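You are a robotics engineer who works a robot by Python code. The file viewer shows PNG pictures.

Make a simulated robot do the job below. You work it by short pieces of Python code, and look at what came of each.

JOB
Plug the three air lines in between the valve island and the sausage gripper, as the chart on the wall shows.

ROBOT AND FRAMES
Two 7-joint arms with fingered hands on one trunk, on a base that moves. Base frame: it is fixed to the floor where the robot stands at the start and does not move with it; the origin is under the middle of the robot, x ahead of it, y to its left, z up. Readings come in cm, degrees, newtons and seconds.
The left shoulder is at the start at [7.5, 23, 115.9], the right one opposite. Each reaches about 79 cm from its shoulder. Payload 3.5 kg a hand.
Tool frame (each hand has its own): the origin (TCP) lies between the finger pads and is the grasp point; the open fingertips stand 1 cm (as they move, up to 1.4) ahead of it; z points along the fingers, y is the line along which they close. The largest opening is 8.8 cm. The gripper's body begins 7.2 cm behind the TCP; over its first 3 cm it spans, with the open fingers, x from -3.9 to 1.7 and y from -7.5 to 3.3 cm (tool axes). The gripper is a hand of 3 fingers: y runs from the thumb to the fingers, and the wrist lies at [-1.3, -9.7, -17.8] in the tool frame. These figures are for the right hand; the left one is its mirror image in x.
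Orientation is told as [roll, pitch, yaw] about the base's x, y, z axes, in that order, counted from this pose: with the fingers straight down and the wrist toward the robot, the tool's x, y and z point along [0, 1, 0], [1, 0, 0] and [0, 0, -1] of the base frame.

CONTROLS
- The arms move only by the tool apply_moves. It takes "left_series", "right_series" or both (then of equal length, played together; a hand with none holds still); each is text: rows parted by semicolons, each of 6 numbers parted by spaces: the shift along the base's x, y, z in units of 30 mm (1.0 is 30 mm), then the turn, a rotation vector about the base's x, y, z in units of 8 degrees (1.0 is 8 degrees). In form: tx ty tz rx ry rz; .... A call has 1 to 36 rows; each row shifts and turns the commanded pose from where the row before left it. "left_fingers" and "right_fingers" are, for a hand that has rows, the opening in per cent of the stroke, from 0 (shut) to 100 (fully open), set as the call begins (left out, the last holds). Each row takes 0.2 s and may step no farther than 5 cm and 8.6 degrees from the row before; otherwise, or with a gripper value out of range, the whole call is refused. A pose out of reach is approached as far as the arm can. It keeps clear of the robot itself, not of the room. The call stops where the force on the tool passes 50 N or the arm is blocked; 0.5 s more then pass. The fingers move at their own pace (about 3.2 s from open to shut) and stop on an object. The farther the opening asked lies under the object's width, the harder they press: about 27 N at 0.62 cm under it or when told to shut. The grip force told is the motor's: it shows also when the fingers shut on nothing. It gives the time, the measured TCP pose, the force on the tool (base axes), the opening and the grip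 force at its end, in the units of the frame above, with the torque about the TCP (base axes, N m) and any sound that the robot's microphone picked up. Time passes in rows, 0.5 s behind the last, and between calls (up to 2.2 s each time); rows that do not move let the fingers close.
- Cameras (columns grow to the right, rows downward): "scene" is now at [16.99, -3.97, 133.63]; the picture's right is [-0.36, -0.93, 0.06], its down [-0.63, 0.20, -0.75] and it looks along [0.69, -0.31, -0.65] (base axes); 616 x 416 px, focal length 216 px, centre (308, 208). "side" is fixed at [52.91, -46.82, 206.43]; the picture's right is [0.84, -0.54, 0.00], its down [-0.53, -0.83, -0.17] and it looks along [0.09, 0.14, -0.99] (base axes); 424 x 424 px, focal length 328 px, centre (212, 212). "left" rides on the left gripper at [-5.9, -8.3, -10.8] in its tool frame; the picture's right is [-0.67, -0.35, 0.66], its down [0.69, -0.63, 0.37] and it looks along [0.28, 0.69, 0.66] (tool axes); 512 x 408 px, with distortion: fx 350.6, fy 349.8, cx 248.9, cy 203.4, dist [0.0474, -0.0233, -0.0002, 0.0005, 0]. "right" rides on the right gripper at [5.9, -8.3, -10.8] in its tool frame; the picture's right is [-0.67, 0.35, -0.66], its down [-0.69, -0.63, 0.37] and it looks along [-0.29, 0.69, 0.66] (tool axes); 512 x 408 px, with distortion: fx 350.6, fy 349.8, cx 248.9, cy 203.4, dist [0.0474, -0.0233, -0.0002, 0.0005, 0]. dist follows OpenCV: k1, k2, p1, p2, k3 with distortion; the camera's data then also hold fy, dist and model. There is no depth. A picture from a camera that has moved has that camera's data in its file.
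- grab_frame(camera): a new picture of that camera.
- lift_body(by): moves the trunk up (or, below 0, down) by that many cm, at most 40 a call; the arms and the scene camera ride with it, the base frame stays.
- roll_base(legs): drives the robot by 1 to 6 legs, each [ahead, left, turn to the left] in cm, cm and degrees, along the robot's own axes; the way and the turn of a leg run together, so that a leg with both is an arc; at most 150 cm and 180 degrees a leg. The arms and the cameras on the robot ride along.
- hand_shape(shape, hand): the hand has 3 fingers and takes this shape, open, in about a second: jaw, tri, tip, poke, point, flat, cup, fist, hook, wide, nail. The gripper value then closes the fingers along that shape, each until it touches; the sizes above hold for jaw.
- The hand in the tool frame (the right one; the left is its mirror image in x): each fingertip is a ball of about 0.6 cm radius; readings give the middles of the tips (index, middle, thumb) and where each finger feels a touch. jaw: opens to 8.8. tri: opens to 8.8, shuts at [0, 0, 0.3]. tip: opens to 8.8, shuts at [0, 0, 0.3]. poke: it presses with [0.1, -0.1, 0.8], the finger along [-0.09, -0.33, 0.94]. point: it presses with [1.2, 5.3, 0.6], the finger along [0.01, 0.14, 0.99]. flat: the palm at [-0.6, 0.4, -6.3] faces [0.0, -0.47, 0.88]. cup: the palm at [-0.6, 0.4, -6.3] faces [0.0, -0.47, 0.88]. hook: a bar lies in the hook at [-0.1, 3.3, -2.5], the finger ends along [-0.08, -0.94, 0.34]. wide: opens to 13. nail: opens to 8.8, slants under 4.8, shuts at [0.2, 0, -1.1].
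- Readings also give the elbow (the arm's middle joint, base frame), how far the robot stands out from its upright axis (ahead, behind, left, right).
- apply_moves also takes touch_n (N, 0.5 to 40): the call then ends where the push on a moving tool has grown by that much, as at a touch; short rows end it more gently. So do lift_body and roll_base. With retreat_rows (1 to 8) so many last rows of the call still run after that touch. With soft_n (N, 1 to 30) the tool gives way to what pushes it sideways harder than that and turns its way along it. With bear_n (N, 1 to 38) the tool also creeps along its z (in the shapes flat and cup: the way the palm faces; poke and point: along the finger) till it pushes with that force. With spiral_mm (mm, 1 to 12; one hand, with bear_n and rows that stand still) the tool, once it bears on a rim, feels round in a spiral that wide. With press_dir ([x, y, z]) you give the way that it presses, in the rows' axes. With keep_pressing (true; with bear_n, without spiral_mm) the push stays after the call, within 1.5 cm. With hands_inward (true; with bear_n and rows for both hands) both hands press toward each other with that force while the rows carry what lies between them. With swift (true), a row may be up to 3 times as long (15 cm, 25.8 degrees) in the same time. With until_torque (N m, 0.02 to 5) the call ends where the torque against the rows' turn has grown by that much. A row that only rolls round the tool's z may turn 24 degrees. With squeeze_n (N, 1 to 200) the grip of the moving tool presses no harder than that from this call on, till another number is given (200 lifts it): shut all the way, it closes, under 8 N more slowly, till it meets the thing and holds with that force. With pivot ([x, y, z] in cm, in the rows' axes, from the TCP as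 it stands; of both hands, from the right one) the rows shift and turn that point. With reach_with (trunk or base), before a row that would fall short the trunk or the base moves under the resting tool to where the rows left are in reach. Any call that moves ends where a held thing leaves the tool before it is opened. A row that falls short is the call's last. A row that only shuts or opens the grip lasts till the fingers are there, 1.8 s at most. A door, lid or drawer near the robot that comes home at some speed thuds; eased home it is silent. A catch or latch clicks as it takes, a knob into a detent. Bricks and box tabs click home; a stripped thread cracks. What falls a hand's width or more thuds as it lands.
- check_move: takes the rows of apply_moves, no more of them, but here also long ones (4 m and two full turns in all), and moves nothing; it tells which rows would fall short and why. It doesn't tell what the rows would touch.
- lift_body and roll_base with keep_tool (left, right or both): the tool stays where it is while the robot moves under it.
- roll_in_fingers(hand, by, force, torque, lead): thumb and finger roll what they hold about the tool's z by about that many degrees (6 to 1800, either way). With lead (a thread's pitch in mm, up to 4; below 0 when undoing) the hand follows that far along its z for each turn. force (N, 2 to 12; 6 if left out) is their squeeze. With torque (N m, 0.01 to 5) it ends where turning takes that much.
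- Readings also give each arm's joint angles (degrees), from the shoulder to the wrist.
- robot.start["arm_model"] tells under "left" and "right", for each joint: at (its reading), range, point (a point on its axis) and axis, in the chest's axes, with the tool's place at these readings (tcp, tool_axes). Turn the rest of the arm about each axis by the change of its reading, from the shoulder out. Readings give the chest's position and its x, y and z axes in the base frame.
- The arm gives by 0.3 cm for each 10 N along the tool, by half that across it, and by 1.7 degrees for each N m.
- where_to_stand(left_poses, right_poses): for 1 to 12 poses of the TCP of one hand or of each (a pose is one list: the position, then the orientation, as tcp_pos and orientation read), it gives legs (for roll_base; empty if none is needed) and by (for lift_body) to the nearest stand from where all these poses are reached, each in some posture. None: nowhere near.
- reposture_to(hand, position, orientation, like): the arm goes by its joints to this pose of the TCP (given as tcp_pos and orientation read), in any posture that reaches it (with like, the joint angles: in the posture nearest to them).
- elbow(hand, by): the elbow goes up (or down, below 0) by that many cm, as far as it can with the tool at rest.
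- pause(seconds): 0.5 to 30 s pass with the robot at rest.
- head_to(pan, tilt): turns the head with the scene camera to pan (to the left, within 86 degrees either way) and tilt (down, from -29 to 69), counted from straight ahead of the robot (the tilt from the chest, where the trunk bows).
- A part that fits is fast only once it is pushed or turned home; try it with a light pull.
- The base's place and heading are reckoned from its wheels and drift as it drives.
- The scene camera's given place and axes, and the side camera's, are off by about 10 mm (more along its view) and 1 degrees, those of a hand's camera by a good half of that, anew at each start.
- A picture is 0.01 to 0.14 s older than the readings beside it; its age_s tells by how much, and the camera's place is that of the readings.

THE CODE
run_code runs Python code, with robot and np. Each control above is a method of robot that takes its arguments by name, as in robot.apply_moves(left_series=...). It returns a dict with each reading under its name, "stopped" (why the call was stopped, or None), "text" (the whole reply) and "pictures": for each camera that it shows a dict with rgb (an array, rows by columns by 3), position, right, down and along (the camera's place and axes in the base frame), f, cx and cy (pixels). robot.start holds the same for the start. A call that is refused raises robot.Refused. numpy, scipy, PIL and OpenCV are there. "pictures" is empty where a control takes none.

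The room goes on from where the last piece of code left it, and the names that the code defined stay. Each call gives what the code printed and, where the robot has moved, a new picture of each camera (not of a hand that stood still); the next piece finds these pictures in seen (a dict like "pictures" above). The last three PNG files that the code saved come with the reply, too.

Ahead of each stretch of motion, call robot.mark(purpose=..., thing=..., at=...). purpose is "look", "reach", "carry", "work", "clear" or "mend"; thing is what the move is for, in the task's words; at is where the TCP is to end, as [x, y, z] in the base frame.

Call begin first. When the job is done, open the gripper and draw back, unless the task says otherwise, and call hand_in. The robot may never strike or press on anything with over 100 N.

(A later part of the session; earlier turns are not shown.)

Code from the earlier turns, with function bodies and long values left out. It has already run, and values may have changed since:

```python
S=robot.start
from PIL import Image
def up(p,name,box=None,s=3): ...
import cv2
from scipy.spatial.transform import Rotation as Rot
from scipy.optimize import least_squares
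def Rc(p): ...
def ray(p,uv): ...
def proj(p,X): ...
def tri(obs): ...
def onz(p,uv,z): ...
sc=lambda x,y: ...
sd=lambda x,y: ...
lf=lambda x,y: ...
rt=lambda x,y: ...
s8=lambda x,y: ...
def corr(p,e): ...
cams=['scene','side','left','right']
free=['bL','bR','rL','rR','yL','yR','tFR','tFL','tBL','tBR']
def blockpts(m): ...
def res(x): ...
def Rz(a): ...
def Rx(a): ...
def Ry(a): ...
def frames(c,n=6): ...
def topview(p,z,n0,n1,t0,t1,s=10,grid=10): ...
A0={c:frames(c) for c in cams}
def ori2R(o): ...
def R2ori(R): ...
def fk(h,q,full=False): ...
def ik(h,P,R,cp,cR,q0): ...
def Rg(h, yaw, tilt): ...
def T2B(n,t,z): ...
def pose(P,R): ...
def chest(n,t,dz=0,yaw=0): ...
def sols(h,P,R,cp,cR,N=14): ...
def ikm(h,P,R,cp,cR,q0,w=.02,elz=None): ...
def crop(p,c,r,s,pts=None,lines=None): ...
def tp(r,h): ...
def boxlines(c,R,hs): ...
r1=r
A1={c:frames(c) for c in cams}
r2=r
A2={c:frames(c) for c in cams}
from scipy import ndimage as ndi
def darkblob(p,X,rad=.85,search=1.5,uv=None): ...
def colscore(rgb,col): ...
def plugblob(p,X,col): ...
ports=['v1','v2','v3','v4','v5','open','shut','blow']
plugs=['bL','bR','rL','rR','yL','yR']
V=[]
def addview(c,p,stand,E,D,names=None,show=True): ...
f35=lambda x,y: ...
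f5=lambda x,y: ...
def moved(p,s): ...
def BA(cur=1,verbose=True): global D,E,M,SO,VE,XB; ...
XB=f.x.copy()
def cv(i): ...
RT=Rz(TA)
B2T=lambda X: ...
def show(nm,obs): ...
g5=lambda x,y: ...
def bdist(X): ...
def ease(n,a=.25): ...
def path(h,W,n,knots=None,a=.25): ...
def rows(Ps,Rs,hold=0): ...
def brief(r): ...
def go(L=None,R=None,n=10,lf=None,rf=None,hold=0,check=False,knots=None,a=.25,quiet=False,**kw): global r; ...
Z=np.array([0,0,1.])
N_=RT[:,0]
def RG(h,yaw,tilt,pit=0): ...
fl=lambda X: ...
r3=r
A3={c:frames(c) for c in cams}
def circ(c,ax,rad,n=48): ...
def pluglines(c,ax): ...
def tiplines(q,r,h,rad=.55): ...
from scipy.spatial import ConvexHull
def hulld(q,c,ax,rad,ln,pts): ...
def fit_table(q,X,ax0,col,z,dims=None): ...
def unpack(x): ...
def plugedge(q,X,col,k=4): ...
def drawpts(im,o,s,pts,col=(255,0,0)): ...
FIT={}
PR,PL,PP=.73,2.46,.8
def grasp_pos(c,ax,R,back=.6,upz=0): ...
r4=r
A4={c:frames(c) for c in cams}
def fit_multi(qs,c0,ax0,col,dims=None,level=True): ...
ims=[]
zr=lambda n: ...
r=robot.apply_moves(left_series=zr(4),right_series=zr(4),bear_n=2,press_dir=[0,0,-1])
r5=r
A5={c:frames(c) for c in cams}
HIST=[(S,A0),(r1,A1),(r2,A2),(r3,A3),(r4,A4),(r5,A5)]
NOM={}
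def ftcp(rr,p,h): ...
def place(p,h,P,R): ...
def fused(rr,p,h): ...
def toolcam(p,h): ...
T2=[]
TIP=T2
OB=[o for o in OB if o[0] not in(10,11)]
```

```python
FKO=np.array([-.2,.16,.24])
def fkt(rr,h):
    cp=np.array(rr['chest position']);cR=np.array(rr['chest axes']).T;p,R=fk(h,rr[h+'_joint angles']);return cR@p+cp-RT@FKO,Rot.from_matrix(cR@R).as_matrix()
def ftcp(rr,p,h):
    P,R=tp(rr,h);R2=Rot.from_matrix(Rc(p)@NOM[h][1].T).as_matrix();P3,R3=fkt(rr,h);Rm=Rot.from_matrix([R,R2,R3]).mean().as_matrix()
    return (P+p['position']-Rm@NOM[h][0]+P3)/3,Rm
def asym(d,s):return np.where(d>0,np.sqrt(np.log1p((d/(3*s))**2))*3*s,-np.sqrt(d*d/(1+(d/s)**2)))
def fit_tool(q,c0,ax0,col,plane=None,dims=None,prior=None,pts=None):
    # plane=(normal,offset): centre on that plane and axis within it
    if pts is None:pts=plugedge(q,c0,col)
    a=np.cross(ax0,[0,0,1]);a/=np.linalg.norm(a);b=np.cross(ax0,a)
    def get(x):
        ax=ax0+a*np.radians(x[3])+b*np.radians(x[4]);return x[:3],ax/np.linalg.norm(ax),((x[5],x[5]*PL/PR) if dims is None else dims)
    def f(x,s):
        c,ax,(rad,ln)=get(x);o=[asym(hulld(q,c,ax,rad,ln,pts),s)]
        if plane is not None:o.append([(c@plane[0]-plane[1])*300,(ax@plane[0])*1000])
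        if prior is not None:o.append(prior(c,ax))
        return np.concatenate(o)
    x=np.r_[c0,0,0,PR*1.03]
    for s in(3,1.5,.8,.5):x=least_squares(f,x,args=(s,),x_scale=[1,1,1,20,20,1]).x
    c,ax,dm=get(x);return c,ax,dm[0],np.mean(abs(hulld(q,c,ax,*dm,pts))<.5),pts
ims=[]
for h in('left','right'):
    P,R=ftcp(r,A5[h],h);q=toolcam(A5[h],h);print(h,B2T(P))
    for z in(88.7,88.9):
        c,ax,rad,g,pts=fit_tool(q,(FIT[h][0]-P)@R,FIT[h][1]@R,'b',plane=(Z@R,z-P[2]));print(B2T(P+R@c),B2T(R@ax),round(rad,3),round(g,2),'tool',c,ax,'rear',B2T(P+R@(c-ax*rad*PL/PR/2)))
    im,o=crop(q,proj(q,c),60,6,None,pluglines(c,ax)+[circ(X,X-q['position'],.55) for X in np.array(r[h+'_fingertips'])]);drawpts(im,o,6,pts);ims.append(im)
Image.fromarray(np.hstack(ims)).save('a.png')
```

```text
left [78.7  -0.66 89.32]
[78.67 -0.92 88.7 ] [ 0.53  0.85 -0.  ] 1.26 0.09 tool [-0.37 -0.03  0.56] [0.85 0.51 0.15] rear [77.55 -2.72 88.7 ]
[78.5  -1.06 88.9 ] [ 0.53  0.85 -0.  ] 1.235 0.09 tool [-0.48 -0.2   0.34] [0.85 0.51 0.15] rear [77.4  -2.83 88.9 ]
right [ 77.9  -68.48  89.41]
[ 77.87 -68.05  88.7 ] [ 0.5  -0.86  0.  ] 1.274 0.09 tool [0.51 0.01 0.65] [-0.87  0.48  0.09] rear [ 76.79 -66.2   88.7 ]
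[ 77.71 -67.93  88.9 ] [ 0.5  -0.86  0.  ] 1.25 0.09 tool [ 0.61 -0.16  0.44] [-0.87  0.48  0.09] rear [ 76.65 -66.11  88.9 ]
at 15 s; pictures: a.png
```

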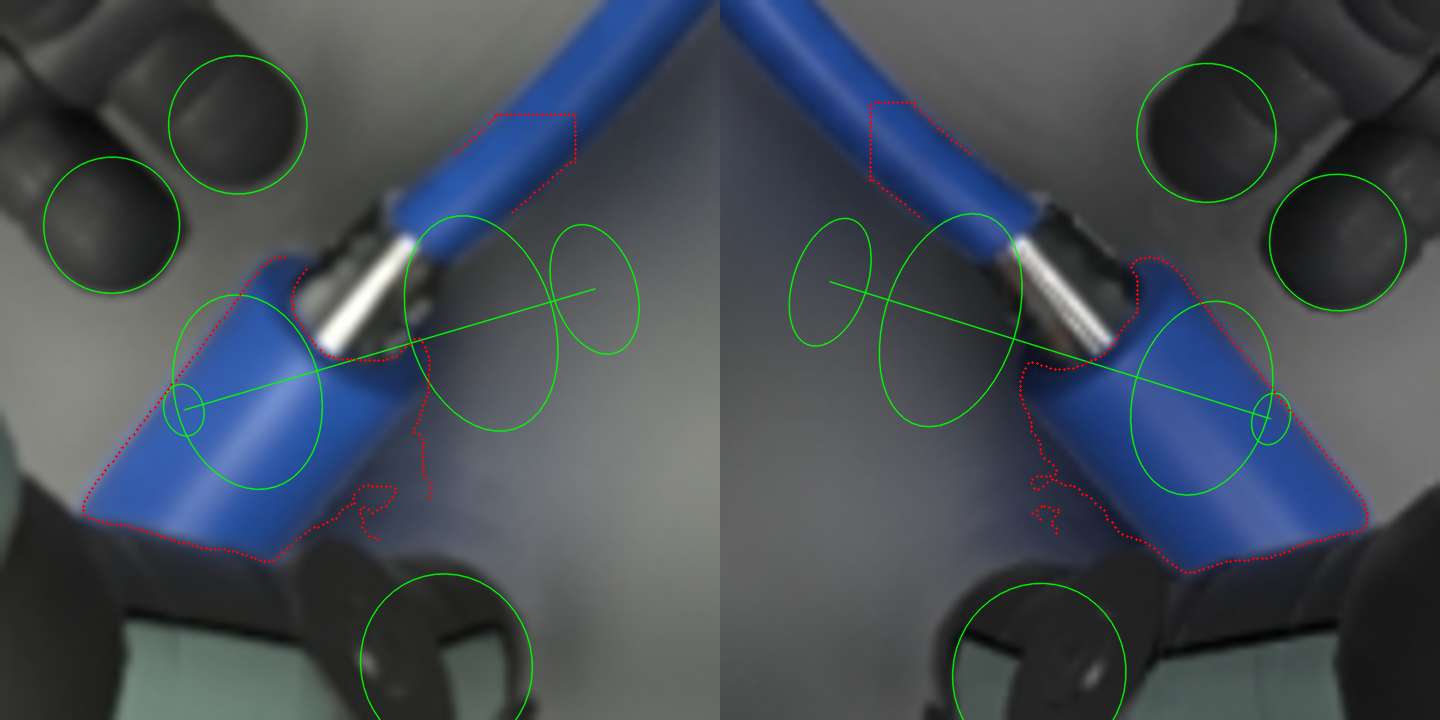

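```python
def outline(q,c,ax,rad,ln,n=90):
    u=proj(q,np.r_[circ(c-ax*ln/2,ax,rad,73)[:-1],circ(c+ax*ln/2,ax,rad,73)[:-1]]);v=u[ConvexHull(u).vertices];v=np.r_[v,v[:1]]
    s=np.r_[0,np.cumsum(np.linalg.norm(np.diff(v,axis=0),axis=1))];t=np.linspace(0,s[-1],n,endpoint=False)
    p=np.c_[np.interp(t,s,v[:,0]),np.interp(t,s,v[:,1])];tg=np.roll(p,-1,0)-np.roll(p,1,0);nr=np.c_[tg[:,1],-tg[:,0]];nr/=np.linalg.norm(nr,axis=1)[:,None]
    keep=hulld(q,c-ax*(ln/2+.5),ax,.52,1.,p)>1
    return p[keep],nr[keep]
def edgepts(q,c,ax,rad,ln,col,w,excl=None):
    g=cv2.GaussianBlur(colscore(q['rgb'],col),(0,0),.6);p,nr=outline(q,c,ax,rad,ln);ts=np.arange(-w,w+.01,.1);out=[]
    for a,b in zip(p,nr):
        if excl is not None and excl(a):continue
        u=a+ts[:,None]*b-.5;v=ndi.map_coordinates(g,[u[:,1],u[:,0]],order=1,mode='nearest');d=-ndi.gaussian_filter1d(v,5,order=1,mode='nearest')*10;i=np.argmax(d)
        if 5<i<len(ts)-6 and d[i]>9:out.append(a+ts[i]*b)
    return np.array(out)
def fit_tool(q,c0,ax0,col,plane=None,dims=None,prior=None,excl=None,ws=(7,5,3.5,2.5,2.5)):
    a=np.cross(ax0,[0,0,1]);a/=np.linalg.norm(a);b=np.cross(ax0,a)
    def get(x):
        ax=ax0+a*np.radians(x[3])+b*np.radians(x[4]);return x[:3],ax/np.linalg.norm(ax),((x[5],x[5]*PL/PR) if dims is None else dims)
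    def f(x,s,pts):
        c,ax,(rad,ln)=get(x);d=hulld(q,c,ax,rad,ln,pts);o=[np.sign(d)*s*np.sqrt(np.log1p((d/s)**2))]
        if plane is not None:o.append([(c@plane[0]-plane[1])*300,(ax@plane[0])*1000])
        if prior is not None:o.append(prior(c,ax))
        return np.concatenate(o)
    x=np.r_[c0,0,0,PR]
    for w in ws:
        c,ax,dm=get(x);pts=edgepts(q,c,ax,*dm,col,w,excl);x=least_squares(f,x,args=(w/5,pts),x_scale=[1,1,1,20,20,1]).x
    c,ax,dm=get(x);return c,ax,dm[0],np.mean(abs(hulld(q,c,ax,*dm,pts))<.5),pts
ims=[]
for h in('left','right'):
  for rr,A in((r3,A3),(r5,A5)):
    P,R=ftcp(rr,A[h],h);q=toolcam(A[h],h);print(h,B2T(P))
    for z in(88.7,88.9):
        c,ax,rad,g,pts=fit_tool(q,(FIT[h][0]-P)@R,FIT[h][1]@R,'b',plane=(Z@R,z-P[2]));print(B2T(P+R@c),B2T(R@ax),round(rad,3),round(g,2),'tool',c,ax,'rear',B2T(P+R@(c-ax*rad*PL/PR/2)))
  im,o=crop(q,proj(q,c),60,6,None,pluglines(c,ax)+[circ(X,X-q['position'],.55) for X in np.array(r[h+'_fingertips'])]);drawpts(im,o,6,pts);ims.append(im)
Image.fromarray(np.hstack(ims)).save('a.png')
```

```text
left [78.31  0.22 93.61]
[78.92  0.4  88.7 ] [ 0.01  1.   -0.  ] 0.722 0.96 tool [-0.65  0.63  4.87] [0.99 0.01 0.17] rear [78.91 -0.81 88.7 ]
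[78.8   0.29 88.9 ] [ 0.01  1.   -0.  ] 0.712 0.96 tool [-0.73  0.5   4.65] [0.99 0.01 0.17] rear [78.78 -0.91 88.9 ]
left [78.7  -0.66 89.32]
[79.02  0.29 88.7 ] [0.01 1.   0.  ] 0.713 0.93 tool [0.83 0.3  0.78] [ 0.98 -0.01  0.18] rear [79.   -0.91 88.7 ]
[78.84  0.12 88.9 ] [0.01 1.   0.  ] 0.699 0.93 tool [0.69 0.13 0.55] [ 0.98 -0.01  0.18] rear [78.82 -1.05 88.9 ]
right [ 77.99 -68.59  93.51]
[ 78.23 -69.36  88.7 ] [-0.01 -1.    0.  ] 0.715 0.79 tool [-0.18  0.47  4.86] [-0.99 -0.05  0.13] rear [ 78.25 -68.16  88.7 ]
[ 78.12 -69.26  88.9 ] [-0.01 -1.    0.  ] 0.705 0.79 tool [-0.1   0.35  4.65] [-0.99 -0.05  0.13] rear [ 78.13 -68.07  88.9 ]
right [ 77.9  -68.48  89.41]
[ 78.17 -69.24  88.7 ] [-0.01 -1.    0.  ] 0.702 0.89 tool [-0.68  0.28  0.78] [-0.99 -0.04  0.12] rear [ 78.19 -68.06  88.7 ]
[ 78.01 -69.1   88.9 ] [-0.01 -1.    0.  ] 0.69 0.89 tool [-0.56  0.11  0.57] [-0.99 -0.04  0.12] rear [ 78.02 -67.94  88.9 ]
at 15 s; pictures: a.png
```

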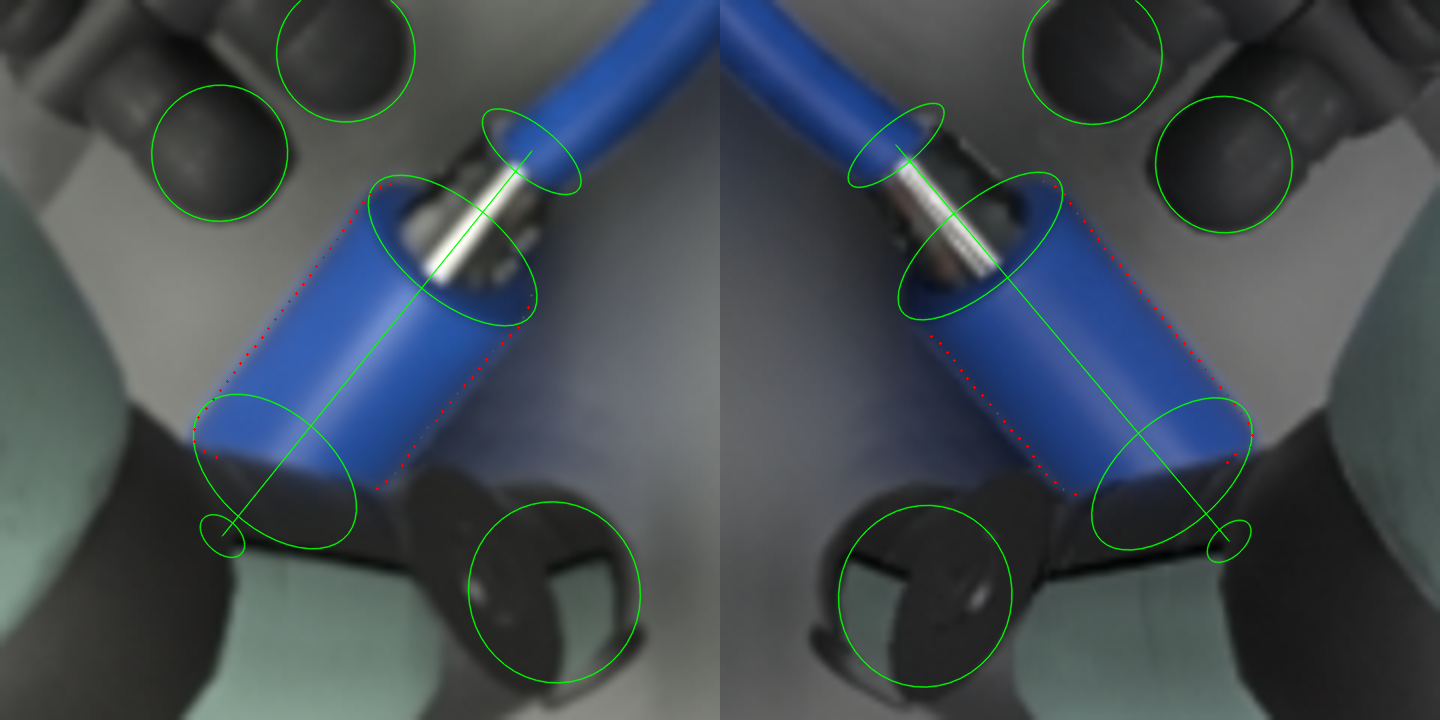

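```python
PR,PL,PP=.7,2.4,.8
def rel(h,d,dR=None):
    P,R=tp(r,h);return [(P+RT@np.array(d,float),R if dR is None else dR@R)]
go(rel('left',[.25,.28,-.3]),rel('right',[.25,-.26,-.3]),n=3,hold=2,touch_n=2)
r6=r;A6={c:frames(c) for c in('left','right')}
for h in('left','right'):
    P,R=ftcp(r,A6[h],h);q=toolcam(A6[h],h);print(h,B2T(P),'tips',B2T(P+np.array(r[h+'_fingertips'])@R.T))
    for z in(88.6,88.75):
        c,ax,rad,g,pts=fit_tool(q,(FIT[h][0]-P)@R,FIT[h][1]@R,'b',plane=(Z@R,z-P[2]));print(B2T(P+R@c),B2T(R@ax),round(rad,3),round(g,2),'tool',c,ax,'rear',B2T(P+R@(c-ax*rad*PL/PR/2)))
```

```text
stopped: stopped in row 4 (left hand): the force on the tool changed by as much as was asked; the commanded pose now lies on the row's line, as far along as the tool got t 16.3 {'left_touch': [[-0.81, 2.38, 1.06], None, None], "left joints allow a turn about the tool's z of": [0.0, -50.0], "right joints allow a turn about the tool's z of": [50.0, -20.0], 'stopped in row 4 (left hand)': "the force on the tool changed by as much as was asked; the commanded pose now lies on the row's line, as far along as the tool got"}
left T [78.93 -0.34 89.12] ori [10.2  -0.1  -0.95] F [-0.34 -0.12  0.8 ] tq [ 0.01 -0.02  0.05] w 3.46 0.1 
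    tips [[-0.47, 2.29, 0.32], [0.9, 2.39, 0.2], [-0.03, -2.43, 0.34]] q [ 70.  43. -81.  42.  80. -42.  35.] el [ 42.   0. 117.]
right T [ 78.18 -68.61  89.23] ori [-6.6   1.9   1.35] F [-0.07 -0.7   0.4 ] tq [-0.03 -0.03 -0.02] w 3.56 0.0 
    tips [[0.56, 2.3, 0.38], [-0.88, 2.36, 0.26], [-0.03, -2.39, 0.22]] q [ 56.  35. -36.  46.  57. -62.  30.] el [ 41. -71. 111.]
left [78.91 -0.36 89.12] tips [[81.2  -0.81 88.73]
 [81.32  0.52 89.09]
 [76.49 -0.29 88.77]]
[79.02  0.35 88.6 ] [ 0.01  1.   -0.  ] 0.716 0.88 tool [0.61 0.09 0.64] [ 0.98 -0.01  0.18] rear [79.01 -0.88 88.6 ]
[78.89  0.23 88.75] [ 0.01  1.   -0.  ] 0.705 0.88 tool [ 0.52 -0.04  0.47] [ 0.98 -0.01  0.18] rear [78.87 -0.98 88.75]
right [ 78.15 -68.7   89.18] tips [[ 80.42 -68.13  88.67]
 [ 80.53 -69.55  88.95]
 [ 75.76 -68.81  89.04]]
[ 78.25 -69.32  88.6 ] [-0.01 -1.    0.  ] 0.707 0.87 tool [-0.56  0.1   0.65] [-0.99 -0.04  0.12] rear [ 78.27 -68.11  88.6 ]
[ 78.13 -69.21  88.75] [-0.01 -1.    0.  ] 0.697 0.87 tool [-0.46 -0.02  0.49] [-0.99 -0.04  0.12] rear [ 78.15 -68.02  88.75]
at 16 s; pictures: scene, right, left, side
```

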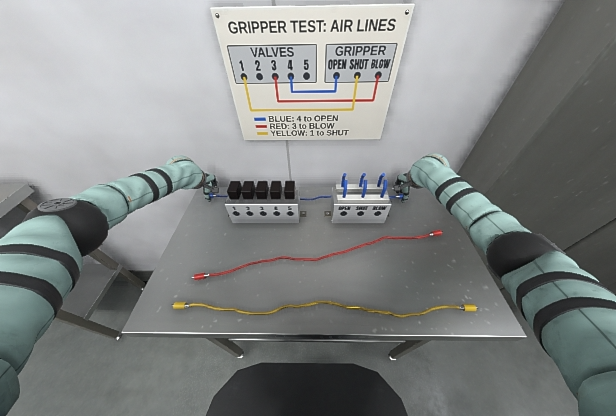

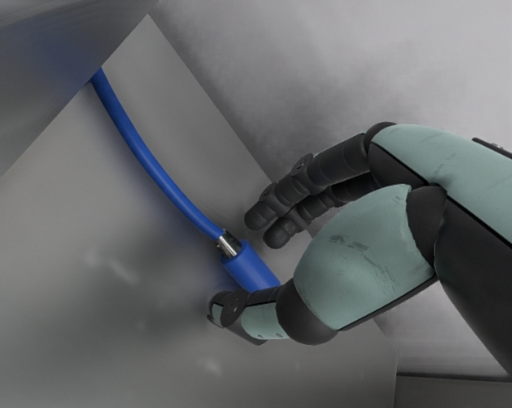

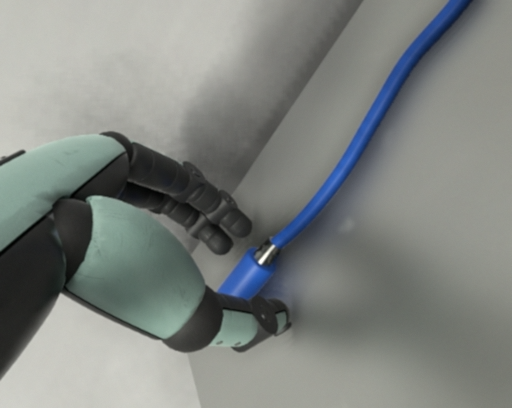

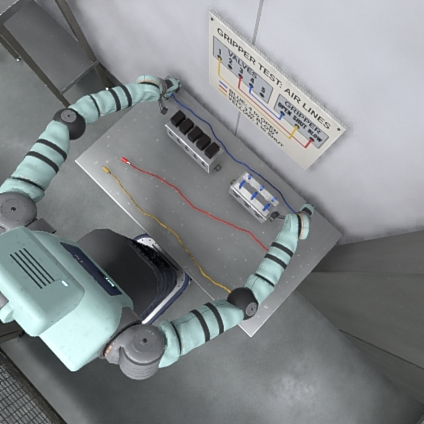

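```python
r=robot.apply_moves(left_series=zr(1),right_series=zr(1),left_fingers=0,right_fingers=0);brief(r)
r7=r;A7={c:frames(c) for c in('left','right')}
def inhand(rr,A,col,ax0=None,save='a.png',hands=('left','right'),c0=None,s=6):
    ims=[];out={}
    for h in hands:
        sg=1 if h=='left' else -1;q=toolcam(A[h],h);tips=np.array(rr[h+'_fingertips'])
        ymid=((tips[0,1]*.63+tips[1,1]*.37)+tips[2,1])/2
        a0=np.array([sg*.985,0,.16]) if ax0 is None else ax0[h];a0=a0/np.linalg.norm(a0)
        pr=lambda c,ax:[((c-ax*c[0]/ax[0])[1]-ymid)/.07*.4,(ax[1]-a0[1])/.03*.4,(ax[2]-a0[2])/.08*.4]
        c,ax,rad,g,pts=fit_tool(q,np.array([sg*.55,ymid,.55]) if c0 is None else c0[h],a0,col,dims=(PR,PL),prior=pr);out[h]=(c,ax)
        print(h,'c',c,'ax',ax.round(3).tolist(),'good',round(g,2),len(pts),'tip',c+ax*(PL/2+PP))
        im,o=crop(q,proj(q,c),60,s,None,pluglines(c,ax)+[circ(X,X-q['position'],.55) for X in tips]);drawpts(im,o,s,pts);ims.append(im)
    Image.fromarray(np.hstack(ims)).save(save);return out
G=inhand(r,A7,'b')
```

```text
stopped: None t 18.3 {'left_mean force': [0.1, -0.1, 0.78], 'left_touch': [[-0.51, 0.73, 0.29], [0.89, 0.62, 0.44], [-0.14, -0.65, 0.34]], 'right_mean force': [0.02, 0.1, 0.63], 'right_touch': [[0.5, 0.42, 0.47], [-0.87, 0.4, 0.36], [0.0, -0.96, 0.33]], "left joints allow a turn about the tool's z of": [0.0, -50.0], "right joints allow a turn about the tool's z of": [50.0, -20.0]}
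left T [78.91 -0.29 89.12] ori [10.2  -0.1  -0.95] F [-0.48 -0.3   0.6 ] tq [ 0.01  0.01 -0.02] w 0.65 26.6 
    tips [[-0.52, 0.95, 0.31], [0.89, 1.06, 0.31], [-0.1, -1.1, 0.34]] q [ 70.  43. -81.  42.  80. -42.  34.] el [ 42.   0. 117.]
right T [ 78.12 -68.66  89.24] ori [-6.6   1.9   1.25] F [0.75 0.13 1.3 ] tq [-0.01  0.01 -0.01] w 0.45 26.7 
    tips [[0.58, 0.74, 0.44], [-0.89, 0.72, 0.29], [-0.12, -1.41, 0.18]] q [ 56.  35. -36.  46.  58. -62.  30.] el [ 41. -71. 111.]
left c [ 0.42 -0.08  0.26] ax [0.977, -0.009, 0.215] good 0.88 24 tip [ 2.37 -0.09  0.69]
right c [-0.46 -0.33  0.44] ax [-0.999, 0.017, 0.05] good 0.88 17 tip [-2.46 -0.3   0.54]
at 18 s; pictures: scene, right, left, side, a.png
```

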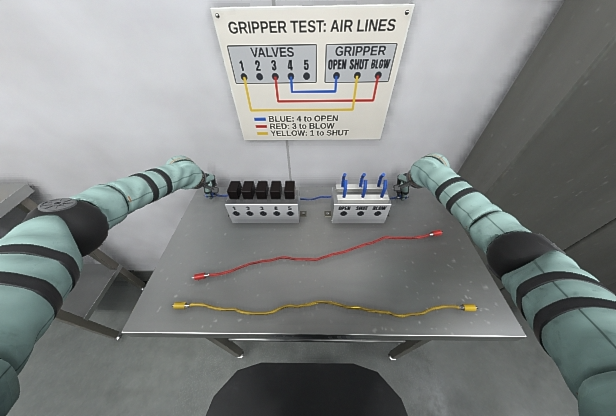

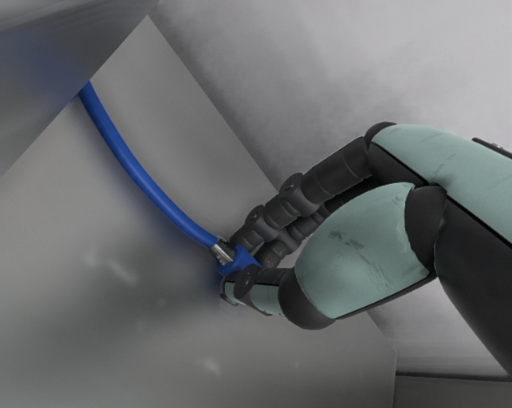

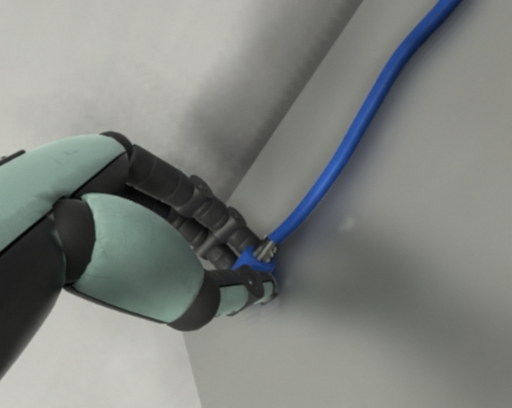

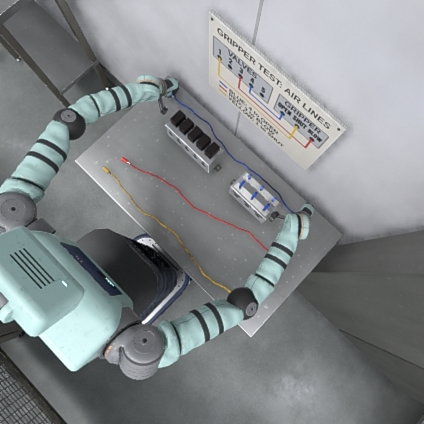

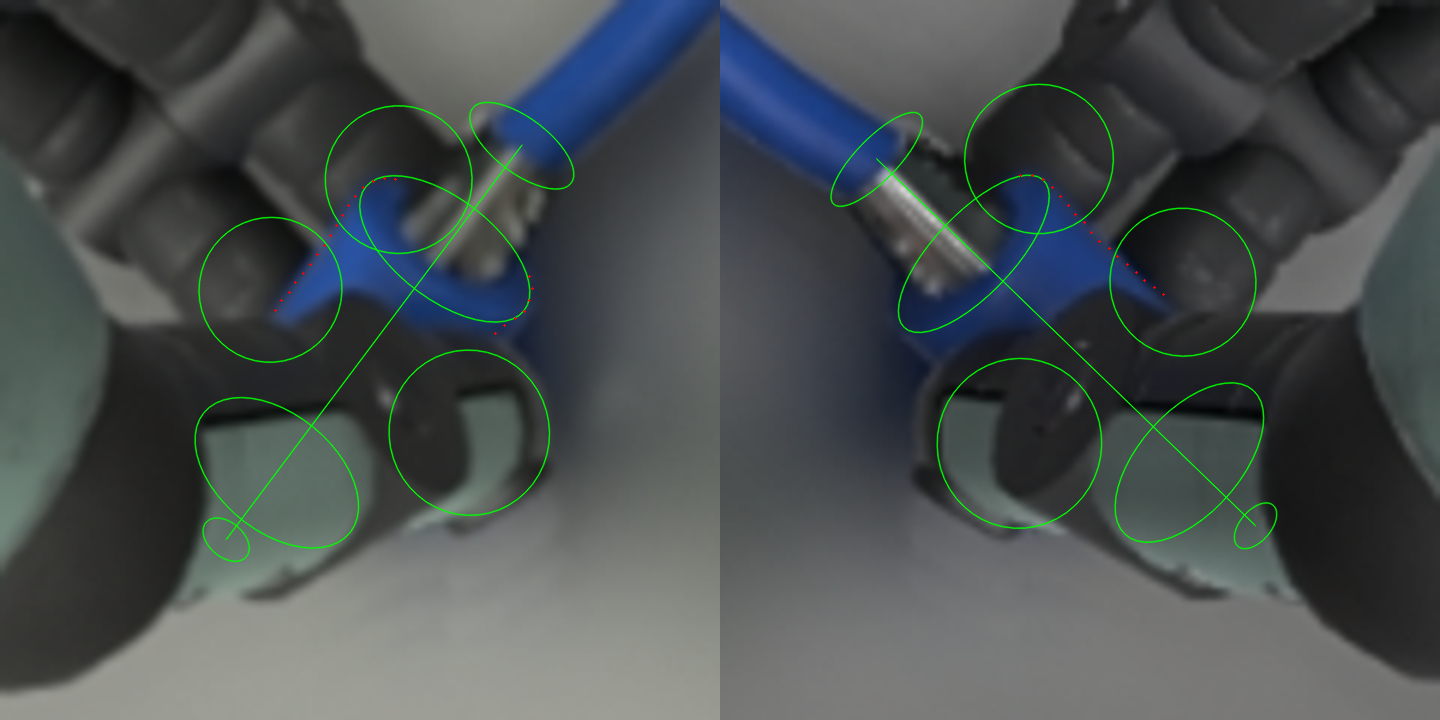

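```python
WL=rel('left',[-.2,.1,12])+rel('left',[-2,0,26]);WR=rel('right',[-.2,-.2,12])+rel('right',[-1.5,-.3,26])
go(WL,WR,n=12,check=True)
robot.mark(purpose='carry',thing='blue air line',at=fl(WR[-1][0]))
go(WL,WR,n=12)
r8=r;A8={c:frames(c) for c in cams};G=inhand(r,A8,'b')
up(A8['scene'],'b.png',(150,60,460,240),5)
```

```text
left_series max step 2.908830398974818 0.0
right_series max step 2.899151277529339 0.0
every row is in reach
left fingertips at the last pose, as now bent (base frame): [[75.9, 17.3, 114.7], [75.6, 18.7, 115.0], [73.7, 17.3, 114.8]]
right fingertips at the last pose, as now bent (base frame): [[91.0, -48.5, 114.7], [91.5, -49.8, 115.0], [89.2, -49.7, 115.0]]
stopped: None t 21.1 {'left_touch': [[-0.46, 0.71, 0.35], [0.96, 0.73, 0.33], [0.04, -0.71, 0.36]], 'right_touch': [[0.56, 0.27, 0.56], [-0.73, 0.44, 0.43], [0.05, -1.11, 0.38]], "left joints allow a turn about the tool's z of": [40.0, -80.0], "right joints allow a turn about the tool's z of": [80.0, -50.0]}
left T [ 76.99  -0.34 115.16] ori [10.2  -0.1  -0.95] F [-0.6  -0.37 -0.6 ] tq [-0.    0.03  0.02] w 0.62 27.2 
    tips [[-0.52, 0.95, 0.31], [0.89, 1.06, 0.31], [0.07, -1.13, 0.18]] q [ 90.  63. -75.  65.  97. -74.  43.] el [ 39.   6. 130.]
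right T [ 76.75 -68.88 115.07] ori [-6.8   1.9   1.25] F [0.56 0.18 1.  ] tq [ 0.01 -0.01  0.  ] w 0.33 27.0 
    tips [[0.58, 0.74, 0.44], [-0.89, 0.72, 0.29], [0.13, -1.38, 0.21]] q [  71.   47.  -27.   64.   79. -103.   45.] el [ 42. -75. 121.]
left c [ 0.46 -0.09  0.23] ax [0.982, 0.001, 0.19] good 0.92 25 tip [ 2.42 -0.09  0.61]
right c [-0.36 -0.41  0.5 ] ax [-0.997, 0.031, 0.073] good 0.85 20 tip [-2.36 -0.35  0.65]
at 21 s; pictures: scene, right, left, side, a.png, b.png
```

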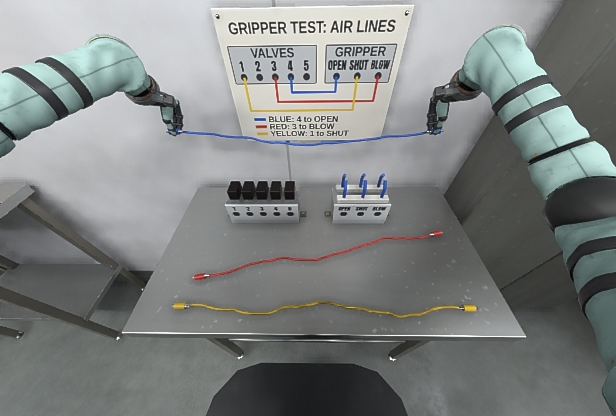

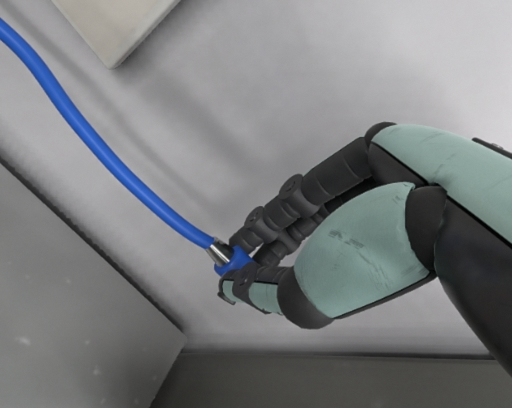

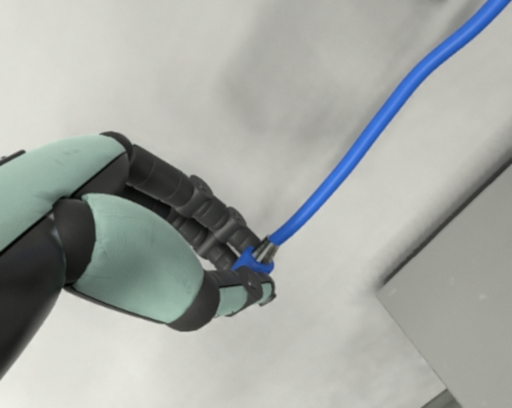

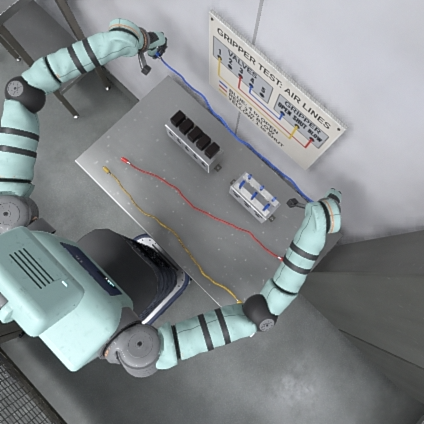

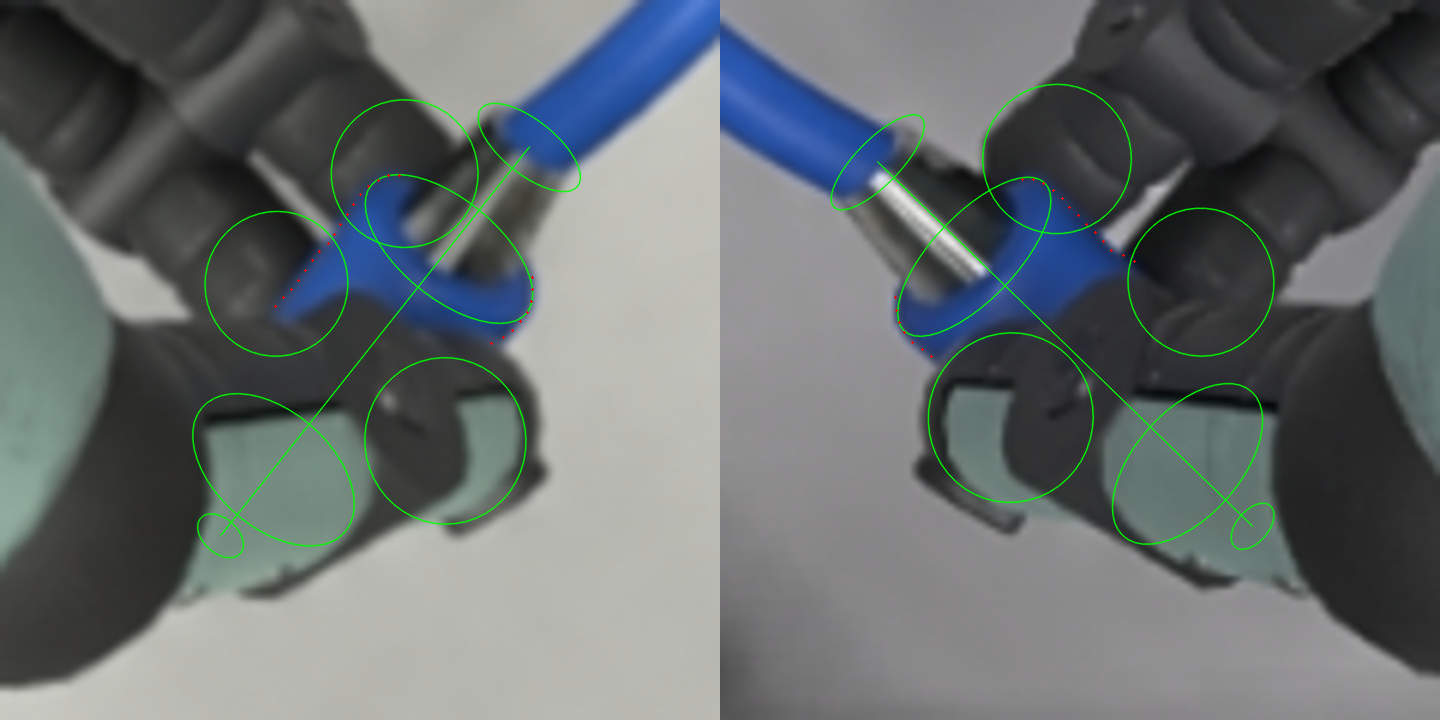

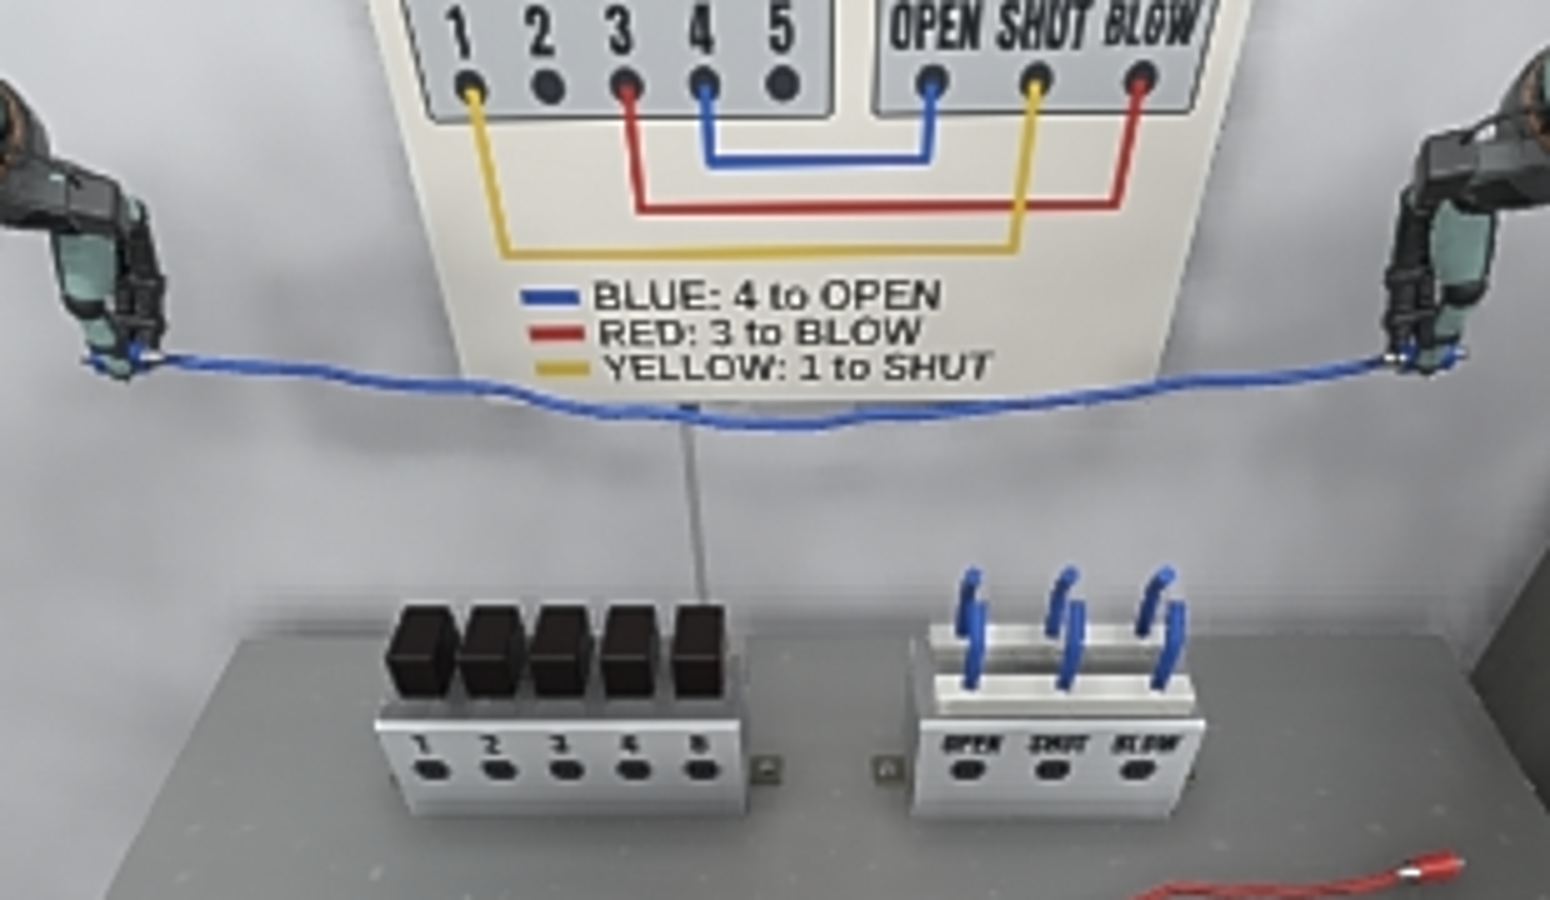

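```python
import inspect
ZT=[88.0,.08];EXTRA=[]
def BA(cur=1,verbose=True):
    global E,M,D,SO,VE,XB
    nv=len(V);ns=max(v[2] for v in V)+1;n0=39+2*len(free)
    byv=[[o for o in OB if o[0]==i] for i in range(nv)]
    def parts(x):
        E,m,D=unpack(x[:n0]);so=x[n0:n0+3*ns].reshape(ns,3);ve=x[n0+3*ns:].reshape(nv,6);return E,m,D,so,ve
    def f(x):
        E,m,D,so,ve=parts(x);r=[[(m[0]-ZT[0])/ZT[1],(m[1]-m[13])/.03,(m[2]-m[14])/.05,(m[5]-m[10])/.1]]
        for c in cams:r.append(E[c]/(np.array([.6,.6,1.,.6,.6,.6])*(1 if c in('scene','side') else .55)))
        for s in range(ns):r.append(so[s]/(1e-3 if s==cur else 1.))
        r.append((ve/np.array([.07]*3+[.1]*3)).ravel())
        for i,(c,p,s) in enumerate(V):
            if not byv[i]:continue
            q=moved(corr(p,E[c]+ve[i]),so[s])
            r.append(((np.atleast_2d(proj(q,[D[o[1]] for o in byv[i]]))-np.array([o[2] for o in byv[i]]))/np.array([[o[3]] for o in byv[i]])).ravel())
        for c,p,X,u,sg in TIP:r.append((proj(corr(p,E[c]),X)-u)/sg)
        for g in EXTRA:r.append(np.atleast_1d(g(E,D,so)))
        return np.concatenate(r)
    x=np.r_[XB,np.zeros(3*ns+6*nv)];s=least_squares(f,x,loss='soft_l1',f_scale=1.5,max_nfev=25)
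    E,M,D,SO,VE=parts(s.x);XB=s.x[:n0];sd_=np.sqrt(np.diag(np.linalg.inv(s.jac.T@s.jac)))
    print('cost',s.cost,len(s.fun),'max',abs(s.fun).max())
    if verbose:
        for i,c in enumerate(cams):print(c,E[c],sd_[6*i:6*i+6])
        print(M,'\n',sd_[24:39]);print(SO)
        for k in ports+plugs:print(k,B2T(D[k]))
BA()
def ins_pose(h,port,gap,g=None,roll=0,upt=0):
    c,ax=G[h] if g is None else g
    R=RG(h,-90 if h=='left' else 90,10);d=RT@Ry(-upt)@[1,0,0];v=np.cross(R@ax,d);R=Rot.from_rotvec(v/np.linalg.norm(v)*np.arcsin(np.linalg.norm(v))).as_matrix()@R
    R=Rot.from_rotvec(N_*np.radians(roll)).as_matrix()@R
    return D[port]-N_*gap-R@(c+ax*(PL/2+PP)),R
WL=[(T2B(63,-.8,114),RG('left',-4,10)),(T2B(54,-8,103),RG('left',-38,10)),(T2B(56,-21,95),RG('left',-78,10)),ins_pose('left','v4',1.6)]
WR=[(T2B(63,-68.6,114),RG('right',4,7)),(T2B(54,-63,103),RG('right',38,6)),(T2B(56,-51.5,95),RG('right',78,5)),ins_pose('right','open',1.6)]
print(B2T(WL[-1][0]),R2ori(RT.T@WL[-1][1]),B2T(WR[-1][0]),R2ori(RT.T@WR[-1][1]))
KN=[0,.2,.52,.84,1]
go(WL,WR,n=22,knots=KN,a=.2,check=True)
```

```text
cost 38.58237559236677 422 max 2.022532589883862
scene [ 0.7   0.15  0.33  0.   -0.9   0.14] [0.22 0.18 0.13 0.14 0.16 0.1 ]
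side [ 0.45 -0.13 -1.04 -0.03  0.67  0.15] [0.55 0.49 0.28 0.24 0.27 0.19]
left [ 0.17  0.14 -0.41  0.36  0.45  0.32] [0.06 0.06 0.13 0.14 0.13 0.13]
right [-0.37  0.31 -0.34 -0.01  0.34  0.12] [0.06 0.07 0.15 0.15 0.12 0.12]
[ 88.03   4.68   8.77  69.9   -5.69  13.43   4.22  10.87  76.9  -34.94  13.41   5.21   8.39   4.68   8.74] 
 [0.08 0.05 0.08 0.1  0.1  0.15 0.01 0.05 0.11 0.08 0.17 0.02 0.04 0.05 0.08]
[[-0.06  0.32  0.44]
 [ 0.   -0.   -0.  ]]
v1 [ 66.66 -13.36  92.7 ]
v2 [ 66.66 -17.58  92.7 ]
v3 [ 66.66 -21.79  92.7 ]
v4 [ 66.66 -26.01  92.7 ]
v5 [ 66.65 -30.22  92.7 ]
open [ 66.67 -46.66  92.7 ]
shut [ 66.66 -51.87  92.7 ]
blow [ 66.66 -57.08  92.7 ]
bL [78.87  0.39 88.73]
bR [ 78.18 -69.29  88.73]
rL [47.95 -6.86 88.73]
rR [ 62.2  -75.16  88.73]
yL [40.47 -4.63 88.73]
yR [ 40.45 -74.42  88.73]
[ 62.56 -26.1   92.84] [ 10.97  -0.   -89.96] [ 62.68 -46.23  93.18] [-4.21  0.09 88.22]
left_series max step 3.714136342408555 7.088
right_series max step 3.64644892189648 7.0895014662527585
every row is in reach
left fingertips at the last pose, as now bent (base frame): [[66.6, -11.9, 92.4], [67.9, -11.6, 92.7], [66.5, -9.8, 92.6]]
right fingertips at the last pose, as now bent (base frame): [[70.9, -30.0, 92.9], [72.3, -29.6, 93.0], [71.8, -31.9, 93.1]]
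at 21 s; pictures: scene, side
```

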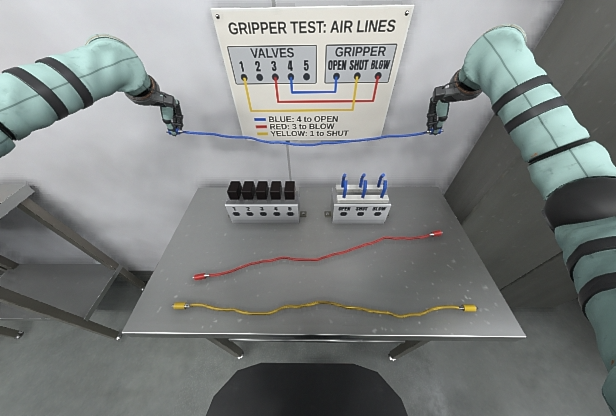

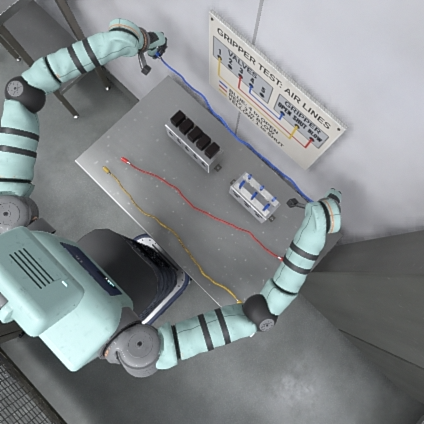

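```python
G['right']=(G['right'][0],np.array([-.995,.01,.1]))
WR[-1]=ins_pose('right','open',1.6)
robot.mark(purpose='carry',thing='blue air line to valve port 4 and gripper port OPEN',at=fl(WR[-1][0]))
go(WL,WR,n=22,knots=KN,a=.2)
r9=r;A9={c:frames(c) for c in cams};G=inhand(r,A9,'b')
```

```text
stopped: None t 25.8 {'left_touch': [[-0.44, 0.78, 0.25], [0.93, 0.7, 0.41], [-0.02, -0.68, 0.34]], 'right_touch': [[0.68, 0.31, 0.39], [-0.88, 0.34, 0.5], [-0.1, -0.98, 0.4]], "left joints allow a turn about the tool's z of": [210.0, -20.0], "right joints allow a turn about the tool's z of": [140.0, -200.0]}
left T [ 62.36 -26.05  92.92] ori [ 10.6   -0.1  -89.85] F [ 0.64  0.98 -0.4 ] tq [-0.03 -0.05 -0.01] w 0.62 27.0 
    tips [[-0.52, 0.95, 0.31], [0.89, 1.06, 0.31], [0.07, -1.13, 0.18]] q [ 71.  50. -80.  87. 117. -46. -43.] el [ 41.   3. 120.]
right T [ 62.63 -46.22  93.22] ori [-5.4  -0.1  89.55] F [ 0.45 -1.14 -1.1 ] tq [ 0.01 -0.02  0.03] w 0.27 27.1 
    tips [[0.58, 0.74, 0.44], [-0.9, 0.62, 0.25], [-0.01, -1.24, 0.23]] q [ 46.  30. -30.  81. 102. -94. -28.] el [ 37. -70. 106.]
left c [ 0.46 -0.12  0.17] ax [0.984, 0.005, 0.178] good 0.92 24 tip [ 2.43 -0.11  0.53]
right c [-0.34 -0.47  0.53] ax [-0.99, -0.003, 0.139] good 0.86 22 tip [-2.32 -0.47  0.81]
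at 26 s; pictures: scene, right, left, side, a.png
```

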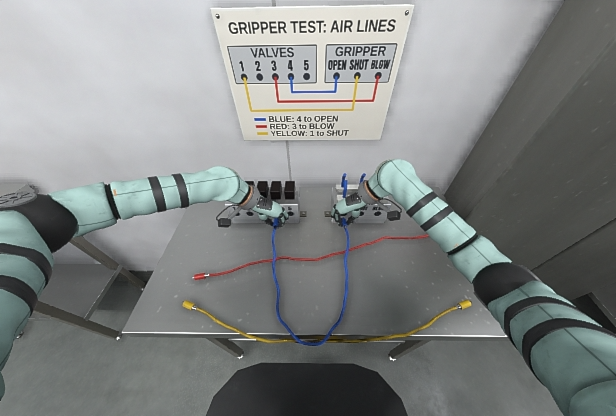

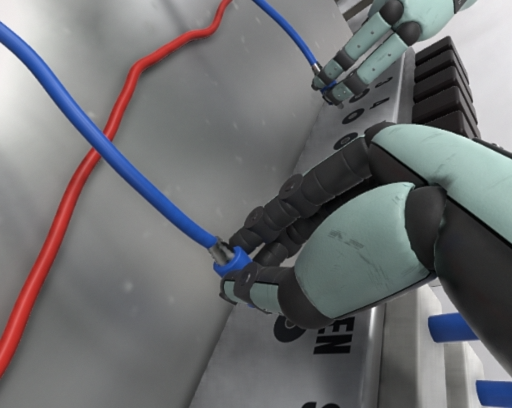

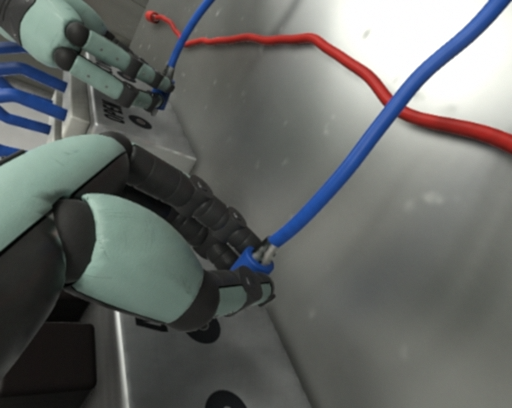

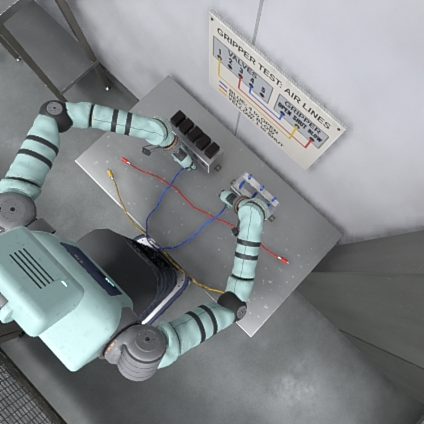

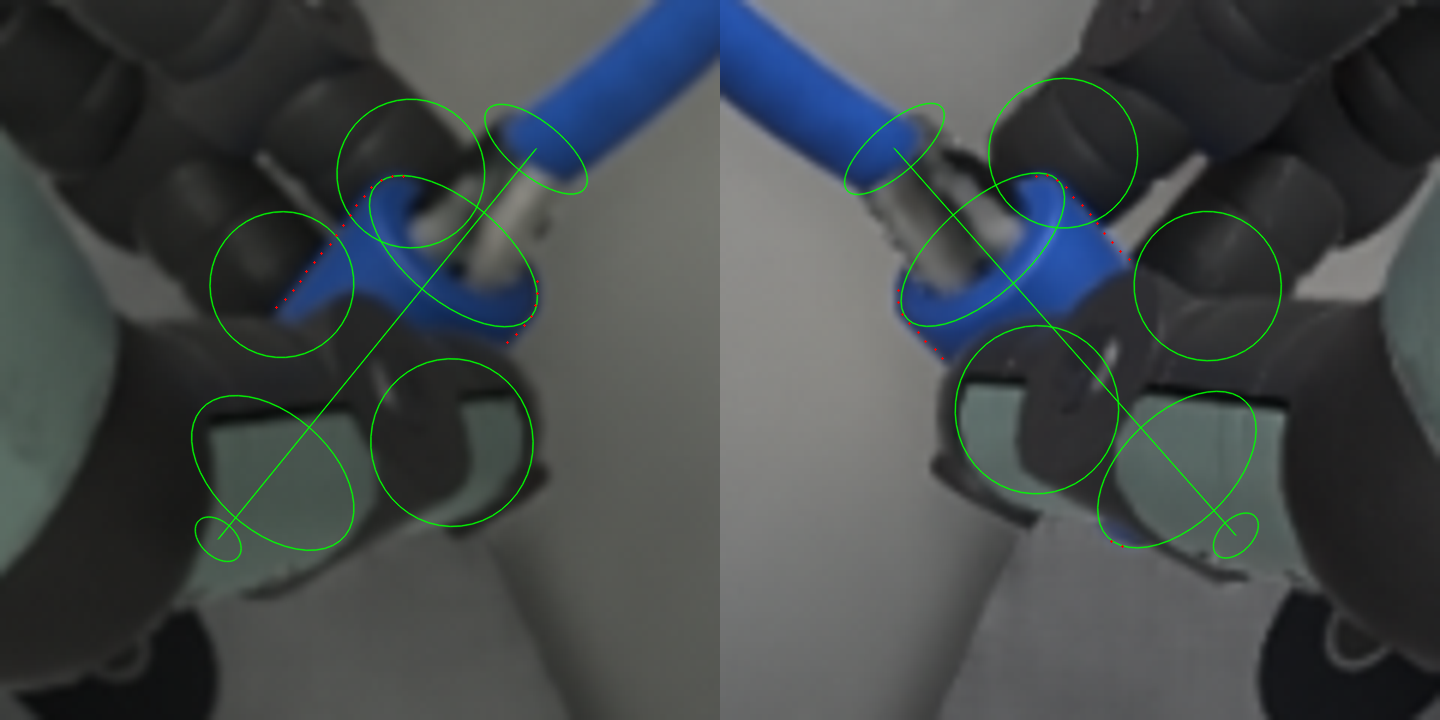

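```python
up(A9['scene'],'a.png',(150,200,500,380),4.4)
def portlines(k):return [circ(D[k],N_,.95),circ(D[k],N_,.25)]
def cross(rr,A,pk,save='b.png',rad=45,s=8):
    ims=[]
    for h,o in(('left','right'),('right','left')):
        P,R=ftcp(rr,A[h],h);c,ax=G[h];q=corr(fused(rr,A[o],o),E[o])
        im,oo=crop(q,proj(q,P+R@c),rad,s,None,pluglines(P+R@c,R@ax)+portlines(pk[h]));im2,_=crop(q,proj(q,P+R@c),rad,s);ims.append(np.vstack([im,im2]));print(h,'seen by',o,oo)
    Image.fromarray(np.hstack(ims)).save(save)
cross(r,A9,dict(left='v4',right='open'))
ims=[]
for h in('left','right'):
    q=corr(fused(r,A9[h],h),E[h]);im,o=crop(q,(215 if h=='left' else 280,345),70,5.5,None,sum([portlines(k) for k in (['v3','v4'] if h=='left' else ['open','shut'])],[]));ims.append(im);print(o)
Image.fromarray(np.hstack(ims)).save('c.png')
```

```text
left seen by right (287, 37)
right seen by left (115, 43)
(145, 275)
(210, 275)
at 26 s; pictures: a.png, b.png, c.png
```

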